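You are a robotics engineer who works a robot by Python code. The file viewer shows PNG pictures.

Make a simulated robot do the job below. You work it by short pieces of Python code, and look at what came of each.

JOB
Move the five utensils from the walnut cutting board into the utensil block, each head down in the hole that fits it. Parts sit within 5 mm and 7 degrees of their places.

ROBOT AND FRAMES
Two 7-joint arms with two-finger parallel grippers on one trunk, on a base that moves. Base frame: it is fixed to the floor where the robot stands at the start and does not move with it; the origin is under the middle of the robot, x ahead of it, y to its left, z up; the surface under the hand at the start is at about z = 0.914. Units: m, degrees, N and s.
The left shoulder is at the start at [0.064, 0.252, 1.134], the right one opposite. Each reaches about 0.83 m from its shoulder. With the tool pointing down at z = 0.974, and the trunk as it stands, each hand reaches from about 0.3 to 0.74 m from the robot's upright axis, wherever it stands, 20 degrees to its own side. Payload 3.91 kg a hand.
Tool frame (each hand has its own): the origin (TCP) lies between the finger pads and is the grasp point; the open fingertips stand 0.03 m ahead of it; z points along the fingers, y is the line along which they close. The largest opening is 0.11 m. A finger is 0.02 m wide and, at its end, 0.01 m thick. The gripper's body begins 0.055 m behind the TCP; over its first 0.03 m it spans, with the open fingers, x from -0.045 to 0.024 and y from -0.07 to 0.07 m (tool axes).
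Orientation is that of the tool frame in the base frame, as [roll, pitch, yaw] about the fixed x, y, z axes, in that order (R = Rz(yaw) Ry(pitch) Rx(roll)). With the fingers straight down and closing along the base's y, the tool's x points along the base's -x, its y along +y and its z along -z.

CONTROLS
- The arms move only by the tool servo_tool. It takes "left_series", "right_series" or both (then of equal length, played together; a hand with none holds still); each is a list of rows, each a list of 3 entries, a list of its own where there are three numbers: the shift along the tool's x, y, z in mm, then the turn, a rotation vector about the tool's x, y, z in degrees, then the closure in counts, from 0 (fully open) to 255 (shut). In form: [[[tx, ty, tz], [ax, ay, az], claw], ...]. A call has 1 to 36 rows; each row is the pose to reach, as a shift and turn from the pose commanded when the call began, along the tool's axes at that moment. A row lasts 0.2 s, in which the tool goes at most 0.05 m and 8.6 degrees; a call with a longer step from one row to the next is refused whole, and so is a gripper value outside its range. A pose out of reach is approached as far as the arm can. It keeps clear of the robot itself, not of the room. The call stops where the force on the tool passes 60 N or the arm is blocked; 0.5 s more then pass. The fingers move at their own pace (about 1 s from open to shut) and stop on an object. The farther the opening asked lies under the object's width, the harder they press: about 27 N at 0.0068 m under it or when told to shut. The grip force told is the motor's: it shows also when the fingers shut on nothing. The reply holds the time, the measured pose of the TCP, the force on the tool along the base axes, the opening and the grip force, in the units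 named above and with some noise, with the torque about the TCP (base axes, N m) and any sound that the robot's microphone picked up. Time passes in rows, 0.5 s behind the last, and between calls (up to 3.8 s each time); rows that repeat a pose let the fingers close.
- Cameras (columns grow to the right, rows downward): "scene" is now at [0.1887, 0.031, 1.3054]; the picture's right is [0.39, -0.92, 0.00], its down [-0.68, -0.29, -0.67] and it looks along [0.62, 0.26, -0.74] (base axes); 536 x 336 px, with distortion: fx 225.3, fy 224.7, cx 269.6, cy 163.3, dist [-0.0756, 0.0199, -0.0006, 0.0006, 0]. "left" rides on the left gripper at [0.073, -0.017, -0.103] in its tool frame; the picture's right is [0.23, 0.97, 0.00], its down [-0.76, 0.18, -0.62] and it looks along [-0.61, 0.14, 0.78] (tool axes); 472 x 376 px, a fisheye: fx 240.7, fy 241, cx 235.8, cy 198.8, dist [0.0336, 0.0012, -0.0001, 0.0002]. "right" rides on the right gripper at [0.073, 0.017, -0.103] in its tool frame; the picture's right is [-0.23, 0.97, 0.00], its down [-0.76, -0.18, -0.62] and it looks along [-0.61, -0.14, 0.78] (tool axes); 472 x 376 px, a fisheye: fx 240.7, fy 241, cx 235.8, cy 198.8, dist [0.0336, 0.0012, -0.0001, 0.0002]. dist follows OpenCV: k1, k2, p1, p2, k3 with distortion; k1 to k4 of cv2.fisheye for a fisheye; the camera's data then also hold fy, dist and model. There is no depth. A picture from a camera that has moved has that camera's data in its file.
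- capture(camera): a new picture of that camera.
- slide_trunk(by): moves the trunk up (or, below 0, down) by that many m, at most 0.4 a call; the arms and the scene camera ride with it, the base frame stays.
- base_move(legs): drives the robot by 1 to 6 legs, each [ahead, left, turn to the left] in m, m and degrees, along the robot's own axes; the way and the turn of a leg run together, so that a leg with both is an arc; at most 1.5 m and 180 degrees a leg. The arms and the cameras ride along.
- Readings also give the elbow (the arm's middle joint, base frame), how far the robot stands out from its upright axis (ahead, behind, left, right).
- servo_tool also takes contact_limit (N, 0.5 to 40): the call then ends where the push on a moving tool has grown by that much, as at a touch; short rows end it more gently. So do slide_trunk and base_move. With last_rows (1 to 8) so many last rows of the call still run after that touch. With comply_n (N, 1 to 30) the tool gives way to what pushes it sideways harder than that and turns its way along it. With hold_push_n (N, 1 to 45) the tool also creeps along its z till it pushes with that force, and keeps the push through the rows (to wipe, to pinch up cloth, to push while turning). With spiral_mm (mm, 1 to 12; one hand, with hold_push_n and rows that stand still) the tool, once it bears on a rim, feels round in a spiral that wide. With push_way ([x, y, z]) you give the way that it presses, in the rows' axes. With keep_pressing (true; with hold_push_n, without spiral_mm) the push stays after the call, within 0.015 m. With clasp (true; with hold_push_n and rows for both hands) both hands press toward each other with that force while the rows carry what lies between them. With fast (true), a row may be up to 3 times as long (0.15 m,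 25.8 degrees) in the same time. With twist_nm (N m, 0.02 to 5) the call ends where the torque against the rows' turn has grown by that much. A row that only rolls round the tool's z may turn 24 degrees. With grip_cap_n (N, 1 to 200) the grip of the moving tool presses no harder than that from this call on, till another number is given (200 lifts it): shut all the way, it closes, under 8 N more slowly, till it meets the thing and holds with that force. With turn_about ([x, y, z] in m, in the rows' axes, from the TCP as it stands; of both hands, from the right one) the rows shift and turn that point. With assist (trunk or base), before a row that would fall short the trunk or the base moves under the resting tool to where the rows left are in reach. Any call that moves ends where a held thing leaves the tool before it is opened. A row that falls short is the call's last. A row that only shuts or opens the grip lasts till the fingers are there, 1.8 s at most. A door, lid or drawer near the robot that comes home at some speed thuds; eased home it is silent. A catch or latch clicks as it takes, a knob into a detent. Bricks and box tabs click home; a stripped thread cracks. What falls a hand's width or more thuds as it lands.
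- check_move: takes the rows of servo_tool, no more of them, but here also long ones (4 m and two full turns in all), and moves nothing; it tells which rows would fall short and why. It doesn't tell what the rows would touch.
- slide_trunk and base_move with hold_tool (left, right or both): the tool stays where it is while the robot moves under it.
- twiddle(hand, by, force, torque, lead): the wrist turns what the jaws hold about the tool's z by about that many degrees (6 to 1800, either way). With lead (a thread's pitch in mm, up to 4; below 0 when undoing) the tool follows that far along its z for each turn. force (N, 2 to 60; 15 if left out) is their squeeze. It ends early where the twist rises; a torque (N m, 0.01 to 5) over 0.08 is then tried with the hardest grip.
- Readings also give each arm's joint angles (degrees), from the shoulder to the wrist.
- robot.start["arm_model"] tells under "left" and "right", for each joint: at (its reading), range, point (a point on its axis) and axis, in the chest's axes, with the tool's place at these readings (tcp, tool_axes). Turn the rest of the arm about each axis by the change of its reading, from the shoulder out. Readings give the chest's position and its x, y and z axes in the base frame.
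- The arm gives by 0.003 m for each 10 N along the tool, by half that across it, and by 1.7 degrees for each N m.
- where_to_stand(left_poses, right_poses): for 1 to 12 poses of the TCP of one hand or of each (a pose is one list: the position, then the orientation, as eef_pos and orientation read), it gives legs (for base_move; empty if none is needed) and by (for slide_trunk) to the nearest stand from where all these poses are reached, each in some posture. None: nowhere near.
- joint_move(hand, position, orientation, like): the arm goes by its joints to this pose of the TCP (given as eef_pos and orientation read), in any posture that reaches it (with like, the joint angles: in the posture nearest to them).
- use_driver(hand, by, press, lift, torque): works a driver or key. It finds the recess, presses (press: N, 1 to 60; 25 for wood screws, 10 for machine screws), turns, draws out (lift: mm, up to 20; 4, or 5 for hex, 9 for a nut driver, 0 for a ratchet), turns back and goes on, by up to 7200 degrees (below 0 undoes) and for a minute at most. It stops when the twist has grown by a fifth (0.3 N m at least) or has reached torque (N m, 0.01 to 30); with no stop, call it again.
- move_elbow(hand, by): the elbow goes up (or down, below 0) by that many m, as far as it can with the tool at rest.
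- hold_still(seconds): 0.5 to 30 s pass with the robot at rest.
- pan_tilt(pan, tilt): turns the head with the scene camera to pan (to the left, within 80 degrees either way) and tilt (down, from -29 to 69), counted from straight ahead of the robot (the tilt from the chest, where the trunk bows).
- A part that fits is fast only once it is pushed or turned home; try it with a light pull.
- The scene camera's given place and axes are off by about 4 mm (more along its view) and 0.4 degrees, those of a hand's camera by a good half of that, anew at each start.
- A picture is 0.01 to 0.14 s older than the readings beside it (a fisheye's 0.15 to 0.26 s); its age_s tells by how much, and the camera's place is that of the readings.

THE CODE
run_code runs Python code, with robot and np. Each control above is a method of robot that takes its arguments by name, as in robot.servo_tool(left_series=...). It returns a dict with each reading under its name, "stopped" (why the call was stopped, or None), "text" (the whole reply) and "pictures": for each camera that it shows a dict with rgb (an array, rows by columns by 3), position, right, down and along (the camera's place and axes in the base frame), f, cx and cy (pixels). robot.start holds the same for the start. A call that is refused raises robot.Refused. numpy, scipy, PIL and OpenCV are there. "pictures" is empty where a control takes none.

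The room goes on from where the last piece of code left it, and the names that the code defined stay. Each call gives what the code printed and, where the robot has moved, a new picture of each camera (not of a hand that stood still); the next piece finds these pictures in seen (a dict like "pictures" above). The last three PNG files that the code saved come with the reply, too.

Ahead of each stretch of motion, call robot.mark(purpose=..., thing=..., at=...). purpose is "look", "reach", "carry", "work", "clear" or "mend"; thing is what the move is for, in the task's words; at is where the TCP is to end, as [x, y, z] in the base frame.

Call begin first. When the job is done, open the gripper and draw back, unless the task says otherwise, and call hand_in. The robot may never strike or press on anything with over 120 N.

Request:
begin()

```text
The code runs in /workdir/runs/start0.
time_s: 0.0
left_eef_pos: [0.4251, 0.4369, 1.213]
left_orientation: [-179.9, 0.0, -179.9]
left_force: [-0.3, 0.0, -0.5]
left_ft_torque: [-0.02, 0.01, 0.01]
left_grip_width: 0.1099
left_grasp_force: 0.1
left_joint angles: [17.0, 129.1, 24.0, 92.6, 129.2, -97.1, 17.1]
left_elbow: [0.1304, 0.5019, 1.3445]
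right_eef_pos: [0.4307, -0.0235, 1.1945]
right_orientation: [-180.0, 0.0, 179.9]
right_force: [0.4, 0.3, 0.3]
right_ft_torque: [0.0, -0.03, 0.0]
right_grip_width: 0.1099
right_grasp_force: 0.0
right_joint angles: [140.8, 13.8, -75.9, 88.7, -66.1, 109.0, -98.1]
right_elbow: [0.3639, -0.3026, 1.2727]
trunk travel left (down, up): [-0.398, 0.117]
robot x, y, heading: [0.0014, 0.002, 0.2]
stands out: [0.478, 0.292, 0.579, 0.371]
chest position: [0.0463, -0.0009, 1.1444]
chest axes: [[0.891, 0.0, -0.4541], [0.0, 1.0, 0.0], [0.4541, 0.0, 0.891]]
head pan, tilt: [22.9, 47.7]
at 0 s; pictures: scene, right, left
```

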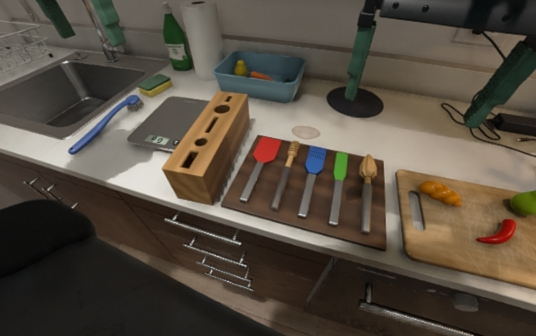

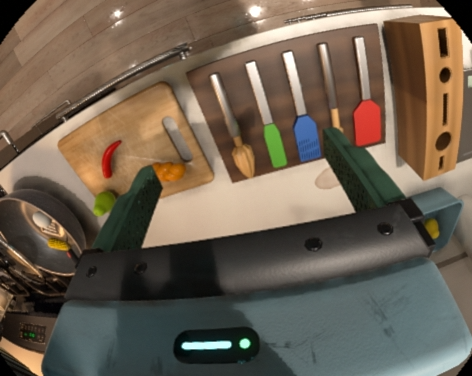

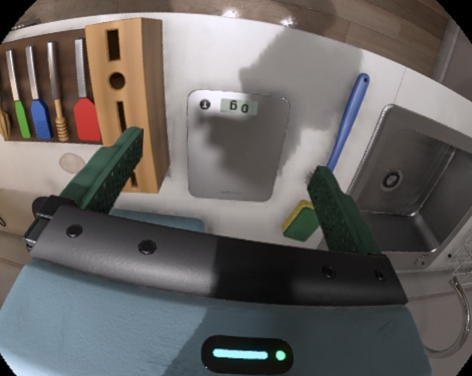

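```python
import cv2, json
from PIL import Image
S=robot.start
print(S.keys())
for k,p in S['pictures'].items():
    print(k,{a:(b if a!='rgb' else b.shape) for a,b in p.items()})
print(S['arm_model'])
def save(p,name,sc=3,box=None):
    im=p['rgb'] if isinstance(p,dict) else p
    if box: im=im[box[1]:box[3],box[0]:box[2]]
    im=cv2.resize(np.ascontiguousarray(im),None,fx=sc,fy=sc,interpolation=cv2.INTER_CUBIC)
    Image.fromarray(im).save(name)
P0=S['pictures']
save(P0['scene'],'a.png',5,(150,80,400,260))
save(P0['right'],'b.png',5,(180,0,472,200))
save(P0['left'],'c.png',5,(0,0,220,210))
```

```text
dict_keys(['stopped', 'text', 'time_s', 'left_eef_pos', 'left_orientation', 'left_force', 'left_ft_torque', 'left_grip_width', 'left_grasp_force', 'left_joint angles', 'left_elbow', 'right_eef_pos', 'right_orientation', 'right_force', 'right_ft_torque', 'right_grip_width', 'right_grasp_force', 'right_joint angles', 'right_elbow', 'trunk travel left (down, up)', 'robot x, y, heading', 'stands out', 'chest position', 'chest axes', 'head pan, tilt', 'pictures', 'arm_model'])
scene {'position': array([0.1887, 0.031 , 1.3054]), 'right': array([ 0.3888, -0.9213,  0.    ]), 'down': array([-0.6813, -0.2875, -0.6732]), 'along': array([ 0.6202,  0.2617, -0.7395]), 'f': 225.3, 'cx': 269.6, 'cy': 163.3, 'fy': 224.7, 'dist': array([-0.0756,  0.0199, -0.0006,  0.0006,  0.    ]), 'model': 'radial', 'age_s': 0.099, 'rgb': (336, 536, 3)}
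right {'position': array([ 0.3579, -0.0065,  1.299 ]), 'right': array([ 0.2284,  0.9736, -0.0017]), 'down': array([ 0.7609, -0.1773,  0.624 ]), 'along': array([ 0.6073, -0.1439, -0.7814]), 'f': 240.7, 'cx': 235.8, 'cy': 198.8, 'fy': 241.0, 'dist': array([ 0.0336,  0.0012, -0.0001,  0.0002]), 'model': 'fisheye', 'age_s': 0.199, 'rgb': (376, 472, 3)}
left {'position': array([0.3528, 0.42  , 1.3149]), 'right': array([-2.266e-01,  9.740e-01, -1.000e-04]), 'down': array([0.7606, 0.177 , 0.6246]), 'along': array([ 0.6084,  0.1415, -0.7809]), 'f': 240.7, 'cx': 235.8, 'cy': 198.8, 'fy': 241.0, 'dist': array([ 0.0336,  0.0012, -0.0001,  0.0002]), 'model': 'fisheye', 'age_s': 0.238, 'rgb': (376, 472, 3)}
{'left': {'at': [17.02, 129.09, 23.99, 92.59, 129.2, -97.09, 17.12], 'range': [[-66.0, 170.0], [-23.0, 147.0], [-147.0, 147.0], [2.0, 144.0], [-164.0, 164.0], [-115.0, 115.0], [-172.0, 172.0]], 'point': [[0.02, 0.182, 0.0], [0.02, 0.252, 0.0], [0.0016, 0.3295, 0.0602], [-0.018, 0.5026, 0.2177], [0.0551, 0.4969, 0.2898], [0.2198, 0.4361, 0.4029], [0.2449, 0.4361, 0.3539]], 'axis': [[0.0, -1.0, 0.0], [0.9562, 0.0, 0.2928], [0.1846, -0.7761, -0.603], [0.5963, 0.5761, -0.559], [-0.7888, 0.2911, -0.5413], [-0.2613, -0.956, -0.1334], [-0.4547, 0.0, 0.8907]], 'slides': [False, False, False, False, False, False, False], 'tcp': [0.3062, 0.4361, 0.2337], 'tool_axes': [[-0.8907, -0.0011, -0.4547], [-0.001, 1.0, -0.0005], [0.4547, 0.0, -0.8907]]}, 'right': {'at': [140.77, 13.83, -75.86, 88.71, -66.07, 108.99, -98.15], 'range': [[-66.0, 170.0], [-23.0, 147.0], [-147.0, 147.0], [2.0, 144.0], [-164.0, 164.0], [-115.0, 115.0], [-172.0, 172.0]], 'point': [[0.02, -0.182, 0.0], [0.02, -0.252, 0.0], [0.0813, -0.2759, 0.0751], [0.2231, -0.3033, 0.2603], [0.2387, -0.2191, 0.3172], [0.2327, -0.0236, 0.3905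], [0.2577, -0.0236, 0.3415]], 'axis': [[0.0, -1.0, 0.0], [0.7746, 0.0, -0.6324], [0.6141, -0.2391, 0.7521], [-0.7881, -0.2371, 0.5681], [-0.0287, 0.936, 0.3509], [-0.8817, 0.1417, -0.45], [0.4546, 0.0001, -0.8907]], 'slides': [False, False, False, False, False, False, False], 'tcp': [0.3191, -0.0236, 0.2212], 'tool_axes': [[-0.8907, -0.0001, -0.4546], [-0.0001, 1.0, 0.0001], [0.4546, 0.0001, -0.8907]]}}
at 0 s; pictures: a.png, b.png, c.png
```

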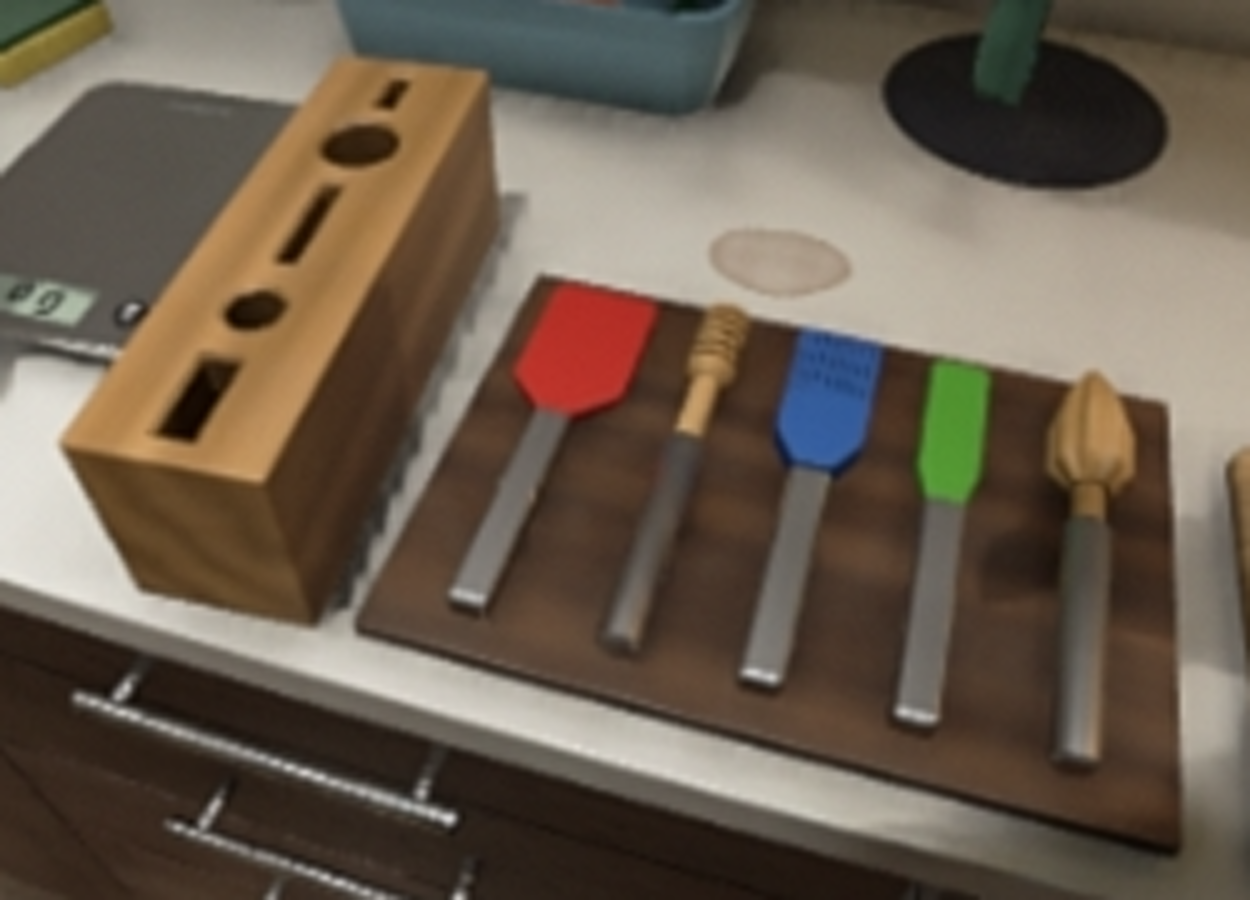

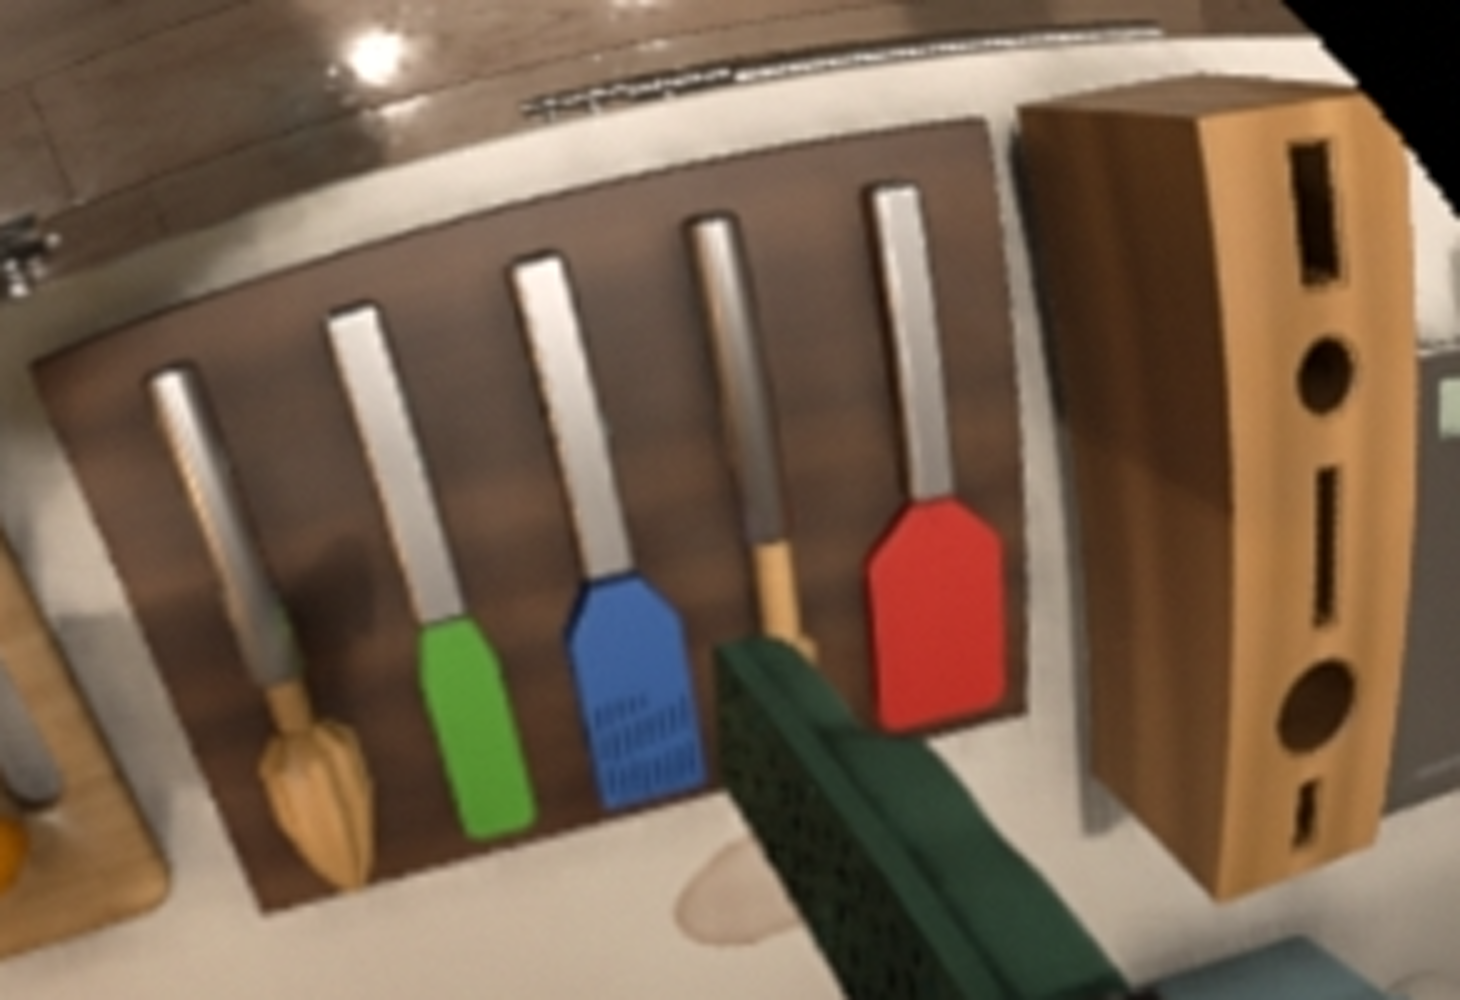

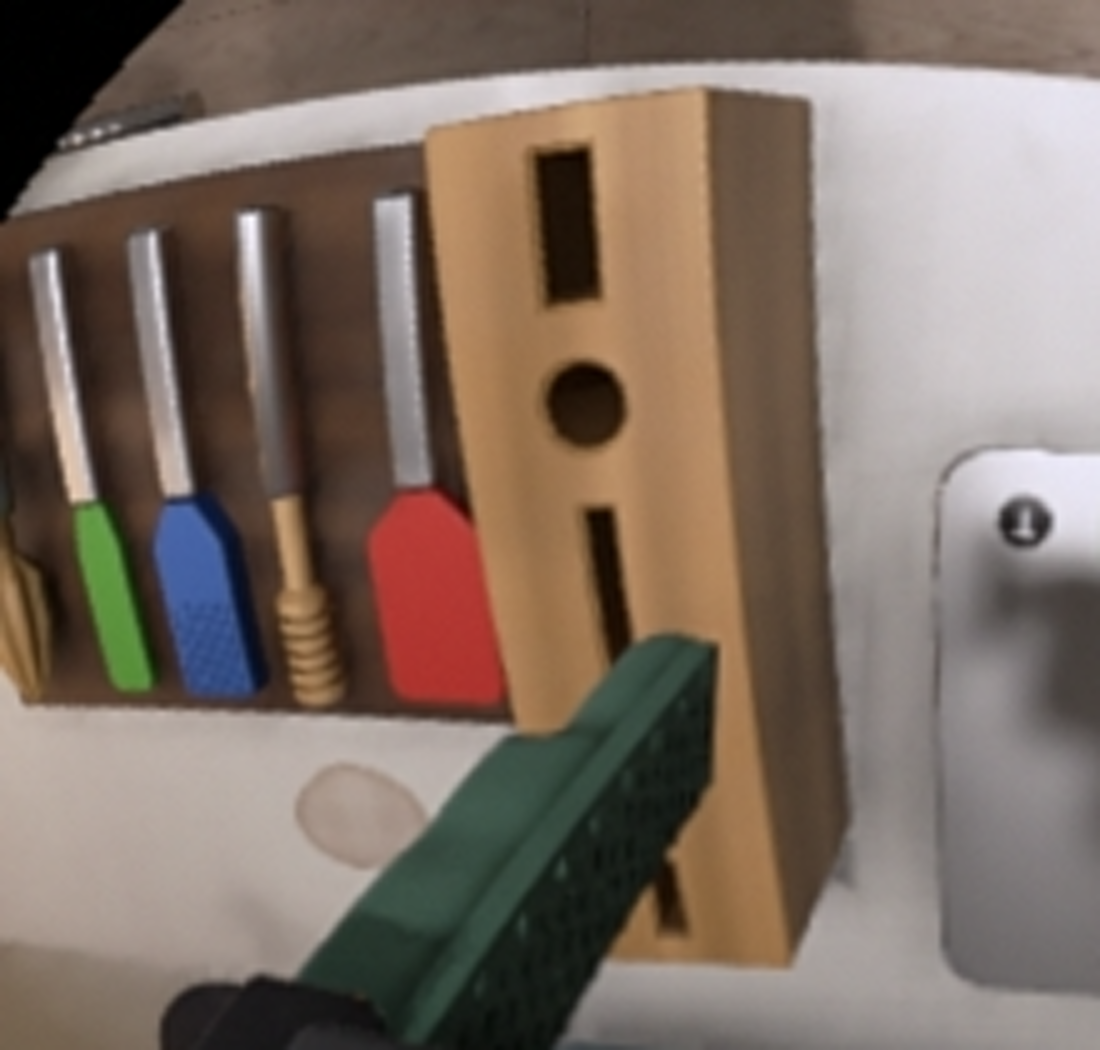

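```python
from scipy.spatial.transform import Rotation as Rot
from scipy.optimize import least_squares
np.set_printoptions(precision=4,suppress=True,linewidth=160)
def cap(cam,n=1):
    ps=[robot.capture(camera=cam) for i in range(n)]
    pl=[r['pictures'][cam] for r in ps]
    p=dict(pl[-1]); p['rgb']=np.clip(np.mean([q['rgb'].astype(float) for q in pl],0)+.5,0,255).astype(np.uint8)
    for k in ['position','right','down','along']: p[k]=np.mean([q[k] for q in pl],0)
    p['r']=ps[-1]
    return p
def Kof(p): return np.array([[p['f'],0,p['cx']],[0,p['fy'],p['cy']],[0,0,1.]])
def Rof(p):
    M=np.array([p['right'],p['down'],p['along']]).T
    u,s,v=np.linalg.svd(M); return u@v
def ray(p,uv):
    uv=np.array(uv,float).reshape(-1,1,2)
    if p['model']=='fisheye': n=cv2.fisheye.undistortPoints(uv,Kof(p),np.array(p['dist'],float))
    else: n=cv2.undistortPointsIter(uv,Kof(p),np.array(p['dist'],float),None,None,(3,50,1e-9))
    n=n.reshape(-1,2); d=np.c_[n,np.ones(len(n))]@Rof(p).T
    return d/np.linalg.norm(d,axis=1,keepdims=True)
def proj(p,X):
    X=np.array(X,float).reshape(-1,3); c=(X-p['position'])@Rof(p)
    k=p['dist']
    if p['model']=='fisheye':
        r=np.hypot(c[:,0],c[:,1])+1e-12; th=np.arctan2(r,c[:,2]); td=th*(1+k[0]*th**2+k[1]*th**4+k[2]*th**6+k[3]*th**8)
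        x=td*c[:,0]/r; y=td*c[:,1]/r
    else:
        a=c[:,0]/c[:,2]; b=c[:,1]/c[:,2]; r2=a*a+b*b; f=1+k[0]*r2+k[1]*r2**2+k[4]*r2**3
        x=a*f+2*k[2]*a*b+k[3]*(r2+2*a*a); y=b*f+k[2]*(r2+2*b*b)+2*k[3]*a*b
    return np.c_[p['f']*x+p['cx'],p['fy']*y+p['cy']]
def onz(p,uv,z):
    d=ray(p,uv); t=(z-p['position'][2])/d[:,2]; return p['position']+d*t[:,None]
def tri(obs):
    A=np.zeros((3,3));b=np.zeros(3)
    for p,uv in obs:
        d=ray(p,uv)[0]; M=np.eye(3)-np.outer(d,d); A+=M; b+=M@p['position']
    X=np.linalg.solve(A,b)
    return X,[np.round(proj(p,X)[0]-uv,1) for p,uv in obs]
def ortho(p,z,x0,x1,y0,y1,res=0.0004):
    # picture up = +x, left = +y
    xs=np.arange(x1,x0,-res); ys=np.arange(y1,y0,-res)
    Y,X=np.meshgrid(ys,xs); uv=proj(p,np.c_[X.ravel(),Y.ravel(),np.full(X.size,z)]).astype(np.float32)
    return cv2.remap(p['rgb'],uv[:,0].reshape(X.shape),uv[:,1].reshape(X.shape),cv2.INTER_CUBIC)
A0={c:cap(c,6) for c in ['scene','right','left']}
print(A0['left']['r']['text'])
for c in A0: print(c,A0[c]['position'],A0[c]['along'])
def z2(u,v,box,sc=5): return np.array([(u+.5)/sc-.5+box[0],(v+.5)/sc-.5+box[1]])
bs,br,bl=(150,80),(180,0),(0,0)
pts={
'blk_nr':((268,481),(1199,120),(427,130)),
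'blk_nl':((63,441),(1368,95),(707,88)),
'blk_fr':((488,70),(1222,901),None),
'blk_fl':((342,57),(1377,840),(790,966)),
'blk_nr_b':((312,625),(1019,105),None),
'h1':((197,398),(1315,213),(567,224)),
'h2':((255,310),(1326,375),(586,403)),
'h3':((310,224),(1326,546),None),
'h4':((361,144),(1317,705),None),
'h5':((392,94),(1306,812),None),
'brd_nl':((358,625),(986,118),None),
'brd_nr':((1180,848),(32,366),None),
'brd_fr':((1168,403),(263,914),(25,702)),
'brd_fl':((540,275),(1027,712),None),
'red_end':((468,592),(895,187),(393,196)),
'red_neck':((552,411),(932,499),(413,488)),
'red_tip':((612,290),(942,722),(445,702)),
'blue_end':((762,671),(537,260),(145,232)),
'blue_neck':((812,466),(610,577),(177,499)),
'blue_tip':((842,335),(655,798),(218,696)),
'grn_end':((916,711),(352,311),(44,252)),
'grn_neck':((943,501),(443,622),(83,503)),
'grn_tip':((961,363),(503,835),(133,690)),
'hon_neck':((690,434),(772,542),(287,497)),
'stain':((780,262),None,(362,815)),
}
for k,v in pts.items():
    obs=[(A0[c],z2(*u,b)) for c,u,b in zip(['scene','right','left'],v,[bs,br,bl]) if u]
    print(k,*tri(obs))
```

```text
taken
scene [0.1887 0.031  1.3054] [ 0.6202  0.2617 -0.7395]
right [ 0.3579 -0.0065  1.299 ] [ 0.6073 -0.1439 -0.7814]
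left [0.3528 0.42   1.3149] [ 0.6084  0.1415 -0.7809]
blk_nr [0.3635 0.2273 1.0106] [array([-0.4,  1.1]), array([0.7, 0.5]), array([-0.7,  0.8])]
blk_nl [0.3511 0.3028 1.0055] [array([2.1, 2.8]), array([4.1, 0.4]), array([-0.4,  1.2])]
blk_fr [0.6051 0.2619 1.0252] [array([0.8, 1.2]), array([1.7, 0.9])]
blk_fl [0.6047 0.3472 1.0129] [array([-0.2,  1.5]), array([1. , 1.8]), array([-0.5, -0.1])]
blk_nr_b [0.362  0.2261 0.9234] [array([0.7, 0.6]), array([1.1, 0.2])]
h1 [0.3863 0.2712 1.0107] [array([0.7, 1.1]), array([1.6, 0.5]), array([-0.2,  0.3])]
h2 [0.4333 0.2792 1.0108] [array([0.3, 1.3]), array([1.4, 0.9]), array([-0.4,  0.3])]
h3 [0.4849 0.2852 1.0143] [array([0.8, 1.1]), array([1.6, 0.7])]
h4 [0.5385 0.292  1.0177] [array([0.9, 1.3]), array([1.8, 0.8])]
h5 [0.5817 0.3014 1.0161] [array([0.9, 1.3]), array([1.8, 0.9])]
brd_nl [0.3657 0.2068 0.9321] [array([0.1, 0.1]), array([0.2, 0. ])]
brd_nr [ 0.3941 -0.0922  0.9358] [array([-1.1, -0.5]), array([-1.2,  0.1])]
brd_fr [ 0.6072 -0.0725  0.9306] [array([-1.5,  1.7]), array([0. , 1.1]), array([-1. ,  0.9])]
brd_fl [0.5723 0.2237 0.9386] [array([0.6, 0.7]), array([1.1, 0.4])]
red_end [0.3874 0.1706 0.9409] [array([-0.5,  1.8]), array([1.3, 1.1]), array([-0.9,  0.8])]
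red_neck [0.487  0.1793 0.9411] [array([0.2, 1.2]), array([1.3, 0.8]), array([-0.4,  0.3])]
red_tip [0.5708 0.1861 0.9408] [array([-0.1,  1.3]), array([1. , 0.9]), array([-0.5,  0.5])]
blue_end [0.3978 0.058  0.9408] [array([-1.3,  1.9]), array([0.5, 1. ]), array([-1.2,  1.2])]
blue_neck [0.4979 0.0666 0.943 ] [array([-0.5,  1.5]), array([0.8, 1.1]), array([-0.8,  0.6])]
blue_tip [0.5797 0.0747 0.9448] [array([-0.2,  1.1]), array([0.7, 0.9]), array([-0.5,  0.3])]
grn_end [0.4023 0.0031 0.9422] [array([-1.6,  1.8]), array([0.1, 0.9]), array([-1.2,  1.3])]
grn_neck [0.502  0.0119 0.9426] [array([-0.5,  1.2]), array([0.5, 0.5]), array([-0.6,  0.8])]
grn_tip [0.5853 0.0202 0.9417] [array([-0.5,  1.4]), array([0.6, 0.8]), array([-0.7,  0.7])]
hon_neck [0.4954 0.1207 0.9414] [array([-1. ,  1.7]), array([0.6, 1.3]), array([-1. ,  0.9])]
stain [0.6453 0.123  0.9224] [array([-0.7,  1.1]), array([-0.8,  1.3])]
at 0 s; pictures: none, as the robot has not moved
```

```python
def grid(im,x0,x1,y0,y1,res,step=0.02):
    im=im.copy()
    for x in np.arange(np.ceil(x0/step)*step,x1,step):
        r=int(round((x1-x)/res)); cv2.line(im,(0,r),(14,r),(255,255,0),1); cv2.putText(im,'%.2f'%x,(16,r+4),0,0.4,(255,255,0),1)
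        for y in np.arange(np.ceil(y0/step)*step,y1,step):
            c=int(round((y1-y)/res)); cv2.circle(im,(c,r),1,(0,255,255),-1)
    for y in np.arange(np.ceil(y0/step)*step,y1,step):
        c=int(round((y1-y)/res)); cv2.line(im,(c,0),(c,10),(255,255,0),1); cv2.putText(im,'%.2f'%y,(c-15,22),0,0.4,(255,255,0),1)
    return im
def so(p,z,b,name=None,res=0.0004):
    im=grid(ortho(p,z,*b,res),*b,res)
    if name: Image.fromarray(im).save(name)
    return im
so(A0['right'],0.935,(0.34,0.64,-0.12,0.26),'a.png')
so(A0['scene'],0.935,(0.34,0.64,-0.12,0.26),'b.png')
Image.fromarray(np.hstack([so(A0[c],1.008,(0.33,0.65,0.21,0.37)) for c in A0])).save('c.png')
```

```text
at 0 s; pictures: a.png, b.png, c.png
```

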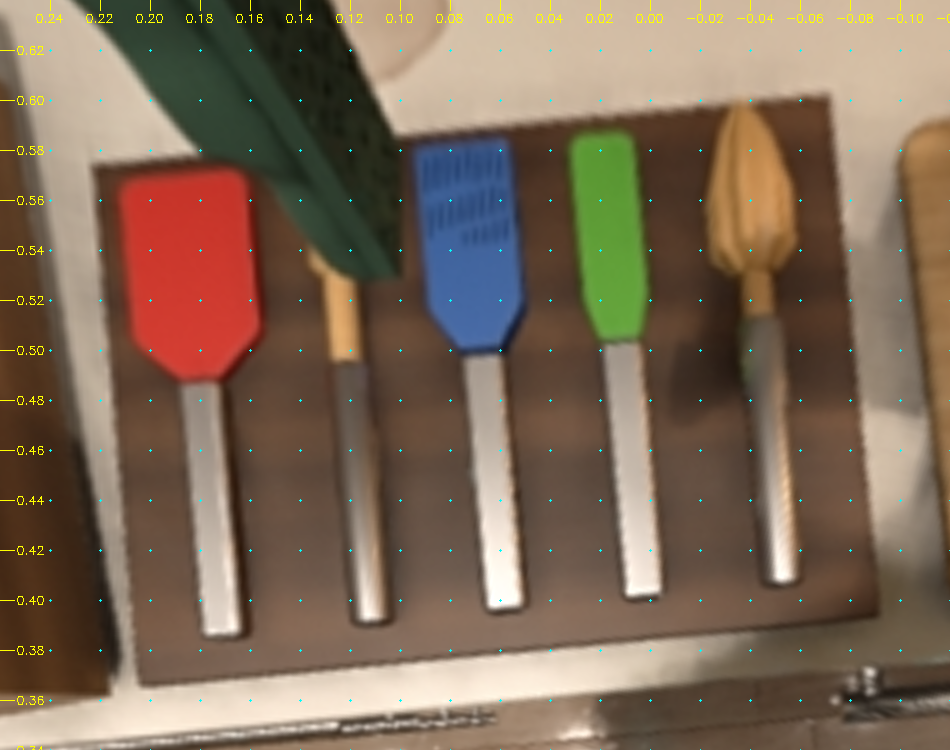

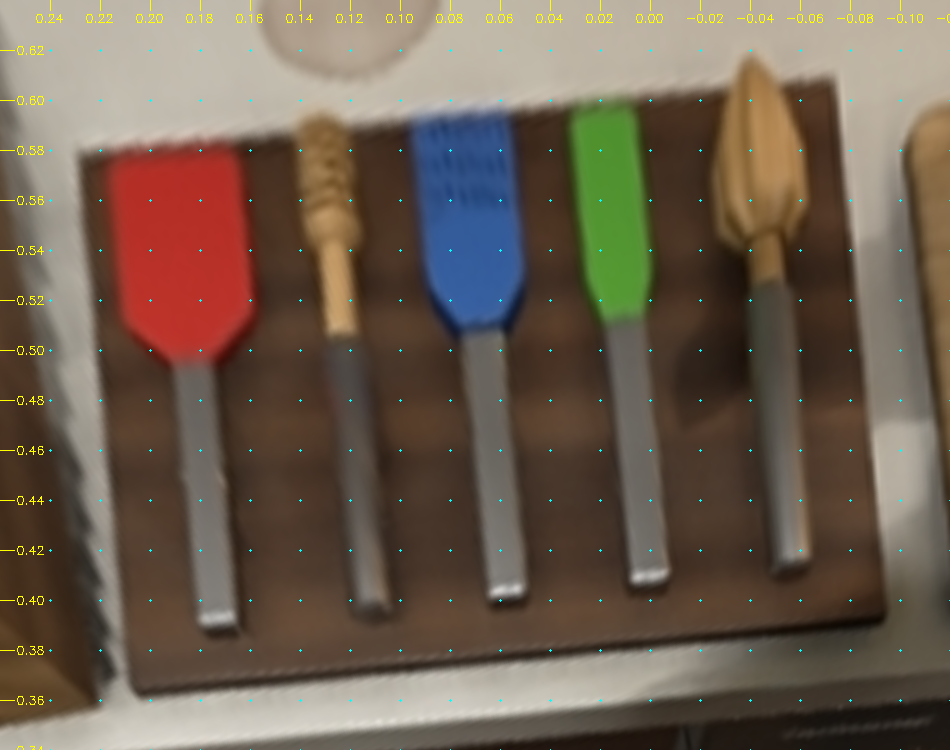

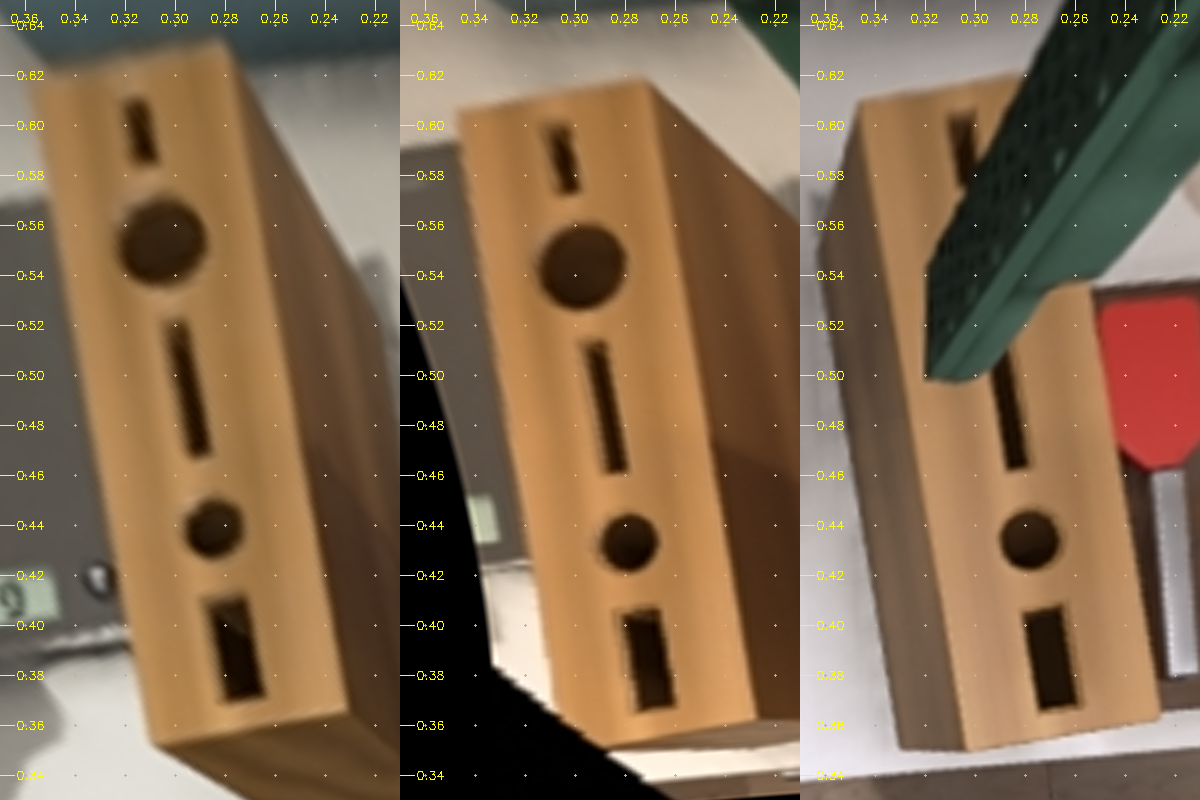

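```python
def Reul(o): return Rot.from_euler('xyz',o,degrees=True).as_matrix()
def eul(R): return Rot.from_matrix(R).as_euler('xyz',degrees=True)
def unit(v): v=np.array(v,float); return v/np.linalg.norm(v)
def Rtool(a,n,al):
    al=np.radians(al); a=unit(a); n=unit(n-a*np.dot(a,n))
    z=np.sin(al)*a-np.cos(al)*n; x=-np.cos(al)*a-np.sin(al)*n
    return np.array([x,np.cross(z,x),z]).T
def relrow(p0,R0,p,R,c):
    return [list(map(float,R0.T@(p-p0)*1000)),list(map(float,Rot.from_matrix(R0.T@R).as_rotvec(degrees=True))),int(c)]
ya=np.radians(5.0); a0=np.array([np.cos(ya),np.sin(ya),0]); UP=np.array([0,0,1.])
yb=np.radians(9.0); b0=np.array([np.cos(yb),np.sin(yb),0]); bl_=np.cross(UP,b0)
ends={'red':(0.387,0.1706),'hon':(0.392,0.112),'blue':(0.398,0.058),'grn':(0.402,0.003),'ream':(0.407,-0.053)}
holes={'blue':(0.386,0.270),'hon':(0.433,0.278),'red':(0.487,0.287),'ream':(0.542,0.296),'grn':(0.586,0.303)}
def poses(k,hand,al):
    g=np.array([*ends[k],0.96])+a0*0.02; Rg=Rtool(a0,UP,al)
    n=bl_ if hand=='left' else -bl_
    Ri=Rtool(-UP,n,al); h=np.array([*holes[k],1.01+0.165])+n*0.023
    return [(g+UP*0.06,Rg),(g,Rg),(g+UP*0.15,Rg),(h+UP*0.02,Ri),(h-UP*0.08,Ri)]
for hand in ['left','right']:
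  p0=np.array(S[hand+'_eef_pos']);R0=Reul(S[hand+'_orientation'])
  for al in [30,45]:
    for k in ends:
        ps=poses(k,hand,al)
        r=robot.check_move(**{hand+'_series':[relrow(p0,R0,p,R,150) for p,R in ps]})
        print(hand,al,k,r['text'][:400])
    al_=[ [*map(float,poses(k,hand,al)[i][0]),*map(float,eul(poses(k,hand,al)[i][1]))] for k in ['red','blue','grn','ream'] for i in (1,3,4)]
    print(robot.where_to_stand(**{hand+'_poses':al_})['text'])
```

```text
left 30 red every row is in reach
left 30 hon every row is in reach
left 30 blue left hand would fall short: row 1, 2, 3, 4 (row 1: joint 2 at its end (1 is at the shoulder); short by 0.055 m and 4.0 degrees; another posture of the arm reaches the last pose; with assist the robot looks for a place from which the rows are in reach)
left 30 grn left hand would fall short: row 1, 2, 3, 4 (row 1: joint 2 at its end (1 is at the shoulder); short by 0.113 m and 7.0 degrees; another posture of the arm reaches the last pose; with assist the robot looks for a place from which the rows are in reach)
left 30 ream left hand would fall short: row 1, 2, 3, 4 (row 1: joint 2 at its end (1 is at the shoulder); short by 0.171 m and 10.0 degrees; another posture of the arm reaches the last pose; with assist the robot looks for a place from which the rows are in reach)
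legs: [[0.075, 0.075, 0.0]]
by: 0.1
left 45 red left hand would fall short: row 1, 2, 3 (row 1: joint 4 at its end (1 is at the shoulder); short by 0.076 m and 10.0 degrees; another posture of the arm reaches the last pose; with assist the robot looks for a place from which the rows are in reach)
left 45 hon left hand would fall short: row 1, 2, 3 (row 1: joint 2, 4 at its end (1 is at the shoulder); short by 0.011 m and 1.0 degrees; another posture of the arm reaches the last pose; with assist the robot looks for a place from which the rows are in reach)
left 45 blue left hand would fall short: row 1, 2, 3, 4 (row 1: joint 2 at its end (1 is at the shoulder); short by 0.064 m and 7.0 degrees; another posture of the arm reaches the last pose; with assist the robot looks for a place from which the rows are in reach)
left 45 grn left hand would fall short: row 1, 2, 3, 4 (row 1: joint 2 at its end (1 is at the shoulder); short by 0.117 m and 11.0 degrees; another posture of the arm reaches the last pose; with assist the robot looks for a place from which the rows are in reach)
left 45 ream left hand would fall short: row 1, 2, 3, 4 (row 1: joint 2 at its end (1 is at the shoulder); short by 0.172 m and 14.0 degrees; another posture of the arm reaches the last pose; with assist the robot looks for a place from which the rows are in reach)
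legs: [[0.075, 0.075, 0.0]]
by: 0.1
right 30 red right hand would fall short: row 1, 3, 4, 5 (row 1: the arm would meet the robot's body; short by 0.011 m and 1.0 degrees; another posture of the arm reaches the last pose; with assist the robot looks for a place from which the rows are in reach)
right 30 hon every row is in reach
right 30 blue every row is in reach
right 30 grn right hand would fall short: row 4, 5 (row 4: the arm would meet the robot's body; short by 0.13 m and 46.0 degrees; no clear posture reaches the last pose from here; it does with the base 0.1 m ahead and 0.0 to the left; it does with the tool turned by [2.0, -15.0, -26.0] degrees about the base axes; with assist the robot looks for a place from which the rows are in reach)
right 30 ream right hand would fall short: row 4, 5 (row 4: the arm would meet the robot's body; short by 0.072 m and 24.0 degrees; no clear posture reaches the last pose from here; it does with the base 0.1 m ahead and 0.0 to the left; it does with the tool turned by [11.0, -4.0, -9.0] degrees about the base axes; with assist the robot looks for a place from which the rows are in reach)
legs: [[0.075, 0.3, 0.0]]
by: 0.1
right 45 red right hand would fall short: row 1, 3, 4, 5 (row 1: the arm would meet the robot's body; short by 0.044 m and 8.0 degrees; the last pose is in reach with the trunk moved by 0.05 m; with assist the robot looks for a place from which the rows are in reach)
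right 45 hon right hand would fall short: row 4, 5 (row 4: the arm would meet the robot's body; short by 0.103 m and 73.0 degrees; another posture of the arm reaches the last pose; with assist the robot looks for a place from which the rows are in reach)
right 45 blue every row is in reach
right 45 grn right hand would fall short: row 4, 5 (row 4: the arm would meet the robot's body; short by 0.149 m and 53.0 degrees; no clear posture reaches the last pose from here; it does with the base 0.071 m ahead and 0.071 to the left; with assist the robot looks for a place from which the rows are in reach)
right 45 ream right hand would fall short: row 4, 5 (row 4: the arm would meet the robot's body; short by 0.111 m and 37.0 degrees; no clear posture reaches the last pose from here; it does with the base 0.1 m ahead and 0.0 to the left; it does with the tool turned by [23.0, -11.0, -15.0] degrees about the base axes; with assist the robot looks for a place from which the rows are in reach)
legs: [[0.0, 0.225, 0.0], [0.0, 0.0, 15.0]]
by: 0.1
at 0 s; pictures: scene
```

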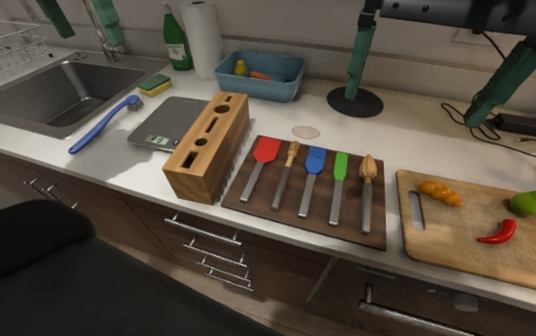

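```python
AM=S['arm_model']
def rv(ax,t):
    K=np.array([[0,-ax[2],ax[1]],[ax[2],0,-ax[0]],[-ax[1],ax[0],0]]); return np.eye(3)+np.sin(t)*K+(1-np.cos(t))*K@K
AMn={h:{k:np.array(v,float) for k,v in AM[h].items()} for h in AM}
for h in AMn: AMn[h]['axis']/=np.linalg.norm(AMn[h]['axis'],axis=1,keepdims=True)
def fk(h,q,cp,cR):
    m=AMn[h]; R=cR.copy(); t=cp.copy(); P=[];Ax=[]
    for i in range(7):
        P.append(R@m['point'][i]+t); Ax.append(R@m['axis'][i])
        Ri=rv(m['axis'][i],np.radians(q[i]-m['at'][i]))
        t=t+R@(m['point'][i]-Ri@m['point'][i]); R=R@Ri
    return R@m['tcp']+t,R@m['tool_axes'],np.array(P),np.array(Ax)
cp0=np.array(S['chest position']); cR0=np.array(S['chest axes']).T
print(fk('right',S['right_joint angles'],cp0,cR0)[:3])
def ikstep(h,q,p,R,cp,cR,it=12):
    m=AMn[h]; lo,hi=m['range'].T; q=np.array(q,float)
    for i in range(it):
        pc,Rc,P,Ax=fk(h,q,cp,cR)
        e=np.r_[p-pc,0.3*Rot.from_matrix(R@Rc.T).as_rotvec()]
        J=np.vstack([np.cross(Ax,pc-P).T,0.3*Ax.T])
        Ji=J.T@np.linalg.inv(J@J.T+1e-4*np.eye(6))
        g=np.exp(-(q-lo)/12)-np.exp(-(hi-q)/12)
        dq=Ji@e+((np.eye(7)-Ji@J)@g*0.1 if i<it-3 else 0)
        dq*=min(1,0.3/np.abs(dq).max())
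        q=np.clip(q+np.degrees(dq),lo+1,hi-1)
    return q,np.linalg.norm(e),P
def interp(A,B,n):
    r=Rot.from_matrix(A[1].T@B[1]).as_rotvec()
    return [(A[0]+(B[0]-A[0])*s,A[1]@Rot.from_rotvec(r*s).as_matrix()) for s in np.arange(1,n+1)/n]
import time
t0=time.time()
def sim(h,d,al,verbose=False,keys=('red','ream','grn','blue')):
    d=np.array(d); cp=cp0+d; q=np.array(S[h+'_joint angles']); cur=(np.array(S[h+'_eef_pos'])+d,Reul(S[h+'_orientation']))
    lo,hi=AMn[h]['range'].T; mm=np.full(7,999.); me=0
    for k in keys:
        ps=poses(k,h,al)
        for j,B in enumerate(ps):
            for p,R in interp(cur,B,6 if j in(0,3) else 1):
                q,e,P=ikstep(h,q,p,R,cp,cR0,7); mm=np.minimum(mm,np.minimum(q-lo,hi-q)); me=max(me,e)
            cur=B
            if verbose and j in (1,3): print(k,j,q.round(),'elb',P[3]-d,'wr',P[5]-d)
    return mm.round(),round(me,3)
for al in [30,45]:
  for dx in [0,-0.05]:
    for dy in [0.25,0.35]:
      for dz in [0,0.1]:
        print('right',al,dx,dy,dz,sim('right',(dx,dy,dz),al))
  for dx in [0,-0.05]:
    for dy in [0,-0.1]:
      for dz in [0,0.1]:
        print('left',al,dx,dy,dz,sim('left',(dx,dy,dz),al))
print(time.time()-t0)
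```

```text
(array([ 0.4311, -0.0244,  1.1965]), array([[-0.5878,  0.0009, -0.8091],
       [ 0.0013,  1.    ,  0.0003],
       [ 0.8091, -0.0009, -0.5878]]), array([[ 0.0641, -0.1829,  1.1353],
       [ 0.0641, -0.2529,  1.1353],
       [ 0.1528, -0.2767,  1.1744],
       [ 0.3632, -0.304 ,  1.2752],
       [ 0.403 , -0.2198,  1.3187],
       [ 0.4309, -0.0242,  1.3866],
       [ 0.4309, -0.0243,  1.3316]]))
right 30 0 0.25 0 (array([ 1.,  8.,  1.,  1.,  1.,  1., 74.]), np.float64(0.353))
right 30 0 0.25 0.1 (array([  9.,   8.,   1.,   1.,   1.,   1., 104.]), np.float64(0.218))
right 30 0 0.35 0 (array([ 1.,  9.,  1.,  1.,  1.,  1., 25.]), np.float64(0.368))
right 30 0 0.35 0.1 (array([ 9., 10.,  1.,  1.,  1.,  1., 52.]), np.float64(0.416))
right 30 -0.05 0.25 0 (array([ 1.,  1.,  1.,  1.,  1.,  6., 85.]), np.float64(0.314))
right 30 -0.05 0.25 0.1 (array([1., 1., 1., 1., 1., 1., 1.]), np.float64(1.217))
right 30 -0.05 0.35 0 (array([ 1., 18.,  1.,  1.,  1.,  6., 59.]), np.float64(0.319))
right 30 -0.05 0.35 0.1 (array([14., 19.,  1.,  1.,  1.,  3., 83.]), np.float64(0.423))
left 30 0 0 0 (array([ 34.,   1.,  66.,   1.,  41.,   1., 105.]), np.float64(0.316))
left 30 0 0 0.1 (array([51.,  1., 78.,  1., 52.,  1., 99.]), np.float64(0.248))
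left 30 0 -0.1 0 (array([ 8., 10.,  3.,  1., 46.,  1.,  9.]), np.float64(0.275))
left 30 0 -0.1 0.1 (array([ 47.,   1.,  68.,   1.,  59.,   1., 108.]), np.float64(0.199))
left 30 -0.05 0 0 (array([ 34.,   1.,  67.,   1.,  50.,   1., 101.]), np.float64(0.33))
left 30 -0.05 0 0.1 (array([52.,  1., 79.,  1., 60.,  1., 97.]), np.float64(0.235))
left 30 -0.05 -0.1 0 (array([18., 24., 12.,  1., 50.,  1., 32.]), np.float64(0.17))
left 30 -0.05 -0.1 0.1 (array([ 48.,   1.,  68.,   1.,  64.,   1., 110.]), np.float64(0.168))
right 45 0 0.25 0 (array([  1.,   1.,   1.,   1.,   1.,   1., 103.]), np.float64(0.24))
right 45 0 0.25 0.1 (array([ 12.,   1.,   1.,   1.,   1.,   1., 105.]), np.float64(0.359))
right 45 0 0.35 0 (array([ 1.,  1.,  1.,  1.,  1.,  1., 21.]), np.float64(0.475))
right 45 0 0.35 0.1 (array([10.,  1.,  1.,  1.,  1.,  1., 89.]), np.float64(0.53))
right 45 -0.05 0.25 0 (array([2., 1., 1., 1., 1., 1., 1.]), np.float64(1.244))
right 45 -0.05 0.25 0.1 (array([ 13.,   1.,   1.,   1.,   1.,   1., 104.]), np.float64(0.27))
right 45 -0.05 0.35 0 (array([ 1., 10.,  1.,  1.,  1.,  1., 74.]), np.float64(0.409))
right 45 -0.05 0.35 0.1 (array([13.,  7.,  1.,  1.,  1.,  1., 91.]), np.float64(0.469))
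left 45 0 0 0 (array([ 42.,   1.,  74.,   1.,  42.,   1., 100.]), np.float64(0.2))
left 45 0 0 0.1 (array([59.,  1., 75.,  1., 53.,  1., 81.]), np.float64(0.194))
left 45 0 -0.1 0 (array([ 41.,   1.,  81.,   1.,  49.,   1., 109.]), np.float64(0.213))
left 45 0 -0.1 0.1 (array([58.,  1., 87.,  1., 62.,  1., 82.]), np.float64(0.129))
left 45 -0.05 0 0 (array([40.,  1., 78.,  1., 50.,  1., 98.]), np.float64(0.19))
left 45 -0.05 0 0.1 (array([57.,  1., 78.,  1., 61.,  1., 84.]), np.float64(0.183))
left 45 -0.05 -0.1 0 (array([ 36.,   1.,  82.,   1.,  55.,   1., 102.]), np.float64(0.117))
left 45 -0.05 -0.1 0.1 (array([55.,  1., 88.,  1., 67.,  1., 85.]), np.float64(0.084))
4.212490797042847
at 0 s; pictures: none, as the robot has not moved
```

```python
for h in AMn: AMn[h]['tool_axes']=np.array(AM[h]['tool_axes']).T
print(fk('right',S['right_joint angles'],cp0,cR0)[:2])
for al in [30,45]:
  for dx in [0,-0.05]:
    for dy in [0.25,0.35]:
      for dz in [0,0.1]:
        print('right',al,dx,dy,dz,sim('right',(dx,dy,dz),al))
  for dx in [0,-0.05]:
    for dy in [0,-0.1,-0.2]:
      for dz in [0,0.1]:
        print('left',al,dx,dy,dz,sim('left',(dx,dy,dz),al))
sim('right',(0,0.3,0.1),45,True)
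sim('right',(0,0.3,0.),45,True)
save(A0['scene'],'a.png',4,(330,0,536,140))
save(A0['right'],'b.png',3)
```

```text
(array([ 0.4311, -0.0244,  1.1965]), array([[-1.    ,  0.0009,  0.0014],
       [ 0.0009,  1.    , -0.0009],
       [-0.0014, -0.0009, -1.    ]]))
right 30 0 0.25 0 (array([23., 39., 41.,  1., 43., 12., 48.]), np.float64(0.0))
right 30 0 0.25 0.1 (array([31., 41., 29.,  2., 23., 14., 52.]), np.float64(0.0))
right 30 0 0.35 0 (array([28., 43., 47.,  1., 43., 12., 28.]), np.float64(0.006))
right 30 0 0.35 0.1 (array([31., 44., 36.,  1., 22., 13., 30.]), np.float64(0.002))
right 30 -0.05 0.25 0 (array([24., 27., 40., 11., 45., 12., 44.]), np.float64(0.0))
right 30 -0.05 0.25 0.1 (array([31., 33., 30., 12., 28., 14., 49.]), np.float64(0.0))
right 30 -0.05 0.35 0 (array([30., 40., 47., 10., 44., 12., 26.]), np.float64(0.0))
right 30 -0.05 0.35 0.1 (array([31., 44., 39., 10., 27., 13., 29.]), np.float64(0.0))
left 30 0 0 0 (array([ 9.,  1., 51.,  1.,  7., 20., 38.]), np.float64(0.259))
left 30 0 0 0.1 (array([ 1.,  1., 53.,  2., 10., 15., 44.]), np.float64(0.287))
left 30 0 -0.1 0 (array([12.,  1., 55.,  1.,  1., 15., 48.]), np.float64(0.117))
left 30 0 -0.1 0.1 (array([ 1.,  1., 57.,  1.,  1., 21., 49.]), np.float64(0.134))
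left 30 0 -0.2 0 (array([ 1.,  1., 72.,  1.,  1.,  1.,  1.]), np.float64(0.926))
left 30 0 -0.2 0.1 (array([ 2.,  1., 71.,  1.,  1.,  1., 54.]), np.float64(0.036))
left 30 -0.05 0 0 (array([ 7.,  1., 51., 11.,  6., 20., 41.]), np.float64(0.259))
left 30 -0.05 0 0.1 (array([ 1.,  1., 54., 11.,  7., 19., 53.]), np.float64(0.283))
left 30 -0.05 -0.1 0 (array([ 9.,  1., 55.,  8.,  1.,  8., 53.]), np.float64(0.115))
left 30 -0.05 -0.1 0.1 (array([ 1.,  1., 57.,  9.,  1., 12., 60.]), np.float64(0.131))
left 30 -0.05 -0.2 0 (array([ 1.,  1., 69.,  1.,  1.,  1., 10.]), np.float64(0.877))
left 30 -0.05 -0.2 0.1 (array([ 1.,  1., 67.,  1.,  1.,  1.,  1.]), np.float64(0.927))
right 45 0 0.25 0 (array([20., 34., 33.,  1., 19., 13., 53.]), np.float64(0.062))
right 45 0 0.25 0.1 (array([30., 38., 21.,  1.,  1., 15., 60.]), np.float64(0.064))
right 45 0 0.35 0 (array([27., 44., 40.,  1., 20., 13., 30.]), np.float64(0.069))
right 45 0 0.35 0.1 (array([31., 44., 27.,  1.,  1., 14., 35.]), np.float64(0.071))
right 45 -0.05 0.25 0 (array([ 1.,  1.,  6.,  1., 22.,  1.,  1.]), np.float64(1.459))
right 45 -0.05 0.25 0.1 (array([30., 28., 24.,  4.,  2., 14., 58.]), np.float64(0.0))
right 45 -0.05 0.35 0 (array([29., 34., 42.,  2., 22., 13., 29.]), np.float64(0.0))
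right 45 -0.05 0.35 0.1 (array([31., 42., 33.,  2.,  3., 14., 36.]), np.float64(0.0))
left 45 0 0 0 (array([ 8.,  1., 48.,  1., 20.,  8., 28.]), np.float64(0.303))
left 45 0 0 0.1 (array([ 1.,  1., 52.,  1., 28.,  1., 30.]), np.float64(0.334))
left 45 0 -0.1 0 (array([11.,  1., 52.,  1.,  7., 12., 42.]), np.float64(0.147))
left 45 0 -0.1 0.1 (array([ 1.,  1., 55.,  1., 15., 10., 33.]), np.float64(0.17))
left 45 0 -0.2 0 (array([ 1.,  1., 68.,  1.,  4.,  1.,  1.]), np.float64(0.934))
left 45 0 -0.2 0.1 (array([49., 25., 64.,  1., 25.,  1., 63.]), np.float64(0.065))
left 45 -0.05 0 0 (array([ 7.,  1., 49.,  4., 18., 12., 32.]), np.float64(0.289))
left 45 -0.05 0 0.1 (array([ 1.,  1., 53.,  4., 24.,  8., 39.]), np.float64(0.318))
left 45 -0.05 -0.1 0 (array([ 1.,  1., 53.,  1.,  6.,  1.,  1.]), np.float64(0.979))
left 45 -0.05 -0.1 0.1 (array([ 1.,  1., 56.,  1., 11., 16., 43.]), np.float64(0.157))
left 45 -0.05 -0.2 0 (array([ 1.,  1., 35.,  1.,  3.,  1.,  1.]), np.float64(0.92))
left 45 -0.05 -0.2 0.1 (array([ 1.,  1., 58.,  1.,  4.,  1.,  1.]), np.float64(0.87))
red 1 [ 115.   33. -122.  140. -160.   88.  -64.] elb [ 0.3561 -0.4133  1.1098] wr [ 0.273  -0.1393  0.9944]
red 3 [120.  36. -78.  98. -59.  66. -38.] elb [ 0.3512 -0.4223  1.1581] wr [ 0.5116 -0.1685  1.2294]
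ream 1 [ 104.   86. -109.  137. -163.   48. -103.] elb [ 0.1124 -0.5828  1.114 ] wr [ 0.293  -0.3629  0.9944]
ream 3 [120.  29. -78.  83. -58.  71. -46.] elb [ 0.3698 -0.386   1.157 ] wr [ 0.5666 -0.1595  1.2294]
grn 1 [ 104.   76. -111.  141. -163.   60.  -94.] elb [ 0.1658 -0.5694  1.1016] wr [ 0.2879 -0.3068  0.9947]
grn 3 [121.  22. -79.  68. -55.  75. -53.] elb [ 0.3827 -0.3497  1.163 ] wr [ 0.6106 -0.1525  1.2294]
blue 1 [ 110.   63. -118.  143. -163.   71.  -84.] elb [ 0.2349 -0.5379  1.0999] wr [ 0.2841 -0.2519  0.9946]
blue 3 [126.  46. -83. 122. -59.  57. -27.] elb [ 0.3117 -0.4732  1.1779] wr [ 0.4106 -0.1855  1.2294]
red 1 [ 127.   37. -110.  143. -141.   90.  -70.] elb [ 0.3451 -0.4297  1.1735] wr [ 0.2938 -0.1362  1.0927]
red 3 [131.  32. -77.  90. -51.  74. -36.] elb [ 0.3505 -0.4055  1.215 ] wr [ 0.5116 -0.1685  1.3294]
ream 1 [ 116.   92.  -99.  143. -137.   57. -119.] elb [ 0.0831 -0.5864  1.1303] wr [ 0.2959 -0.3658  1.0939]
ream 3 [130.  25. -76.  74. -52.  79. -44.] elb [ 0.369  -0.3657  1.2125] wr [ 0.5666 -0.1595  1.3294]
grn 1 [ 117.   82. -101.  143. -142.   67. -106.] elb [ 0.1409 -0.578   1.13  ] wr [ 0.3114 -0.3238  1.0905]
grn 3 [131.  17. -78.  58. -51.  83. -52.] elb [ 0.3794 -0.3248  1.2195] wr [ 0.6106 -0.1525  1.3294]
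blue 1 [ 123.   68. -108.  143. -145.   76.  -93.] elb [ 0.2131 -0.5519  1.1419] wr [ 0.3208 -0.2674  1.0894]
blue 3 [137.  43. -79. 113. -47.  65. -25.] elb [ 0.3088 -0.4596  1.2306] wr [ 0.4106 -0.1855  1.3294]
at 0 s; pictures: a.png, b.png
```

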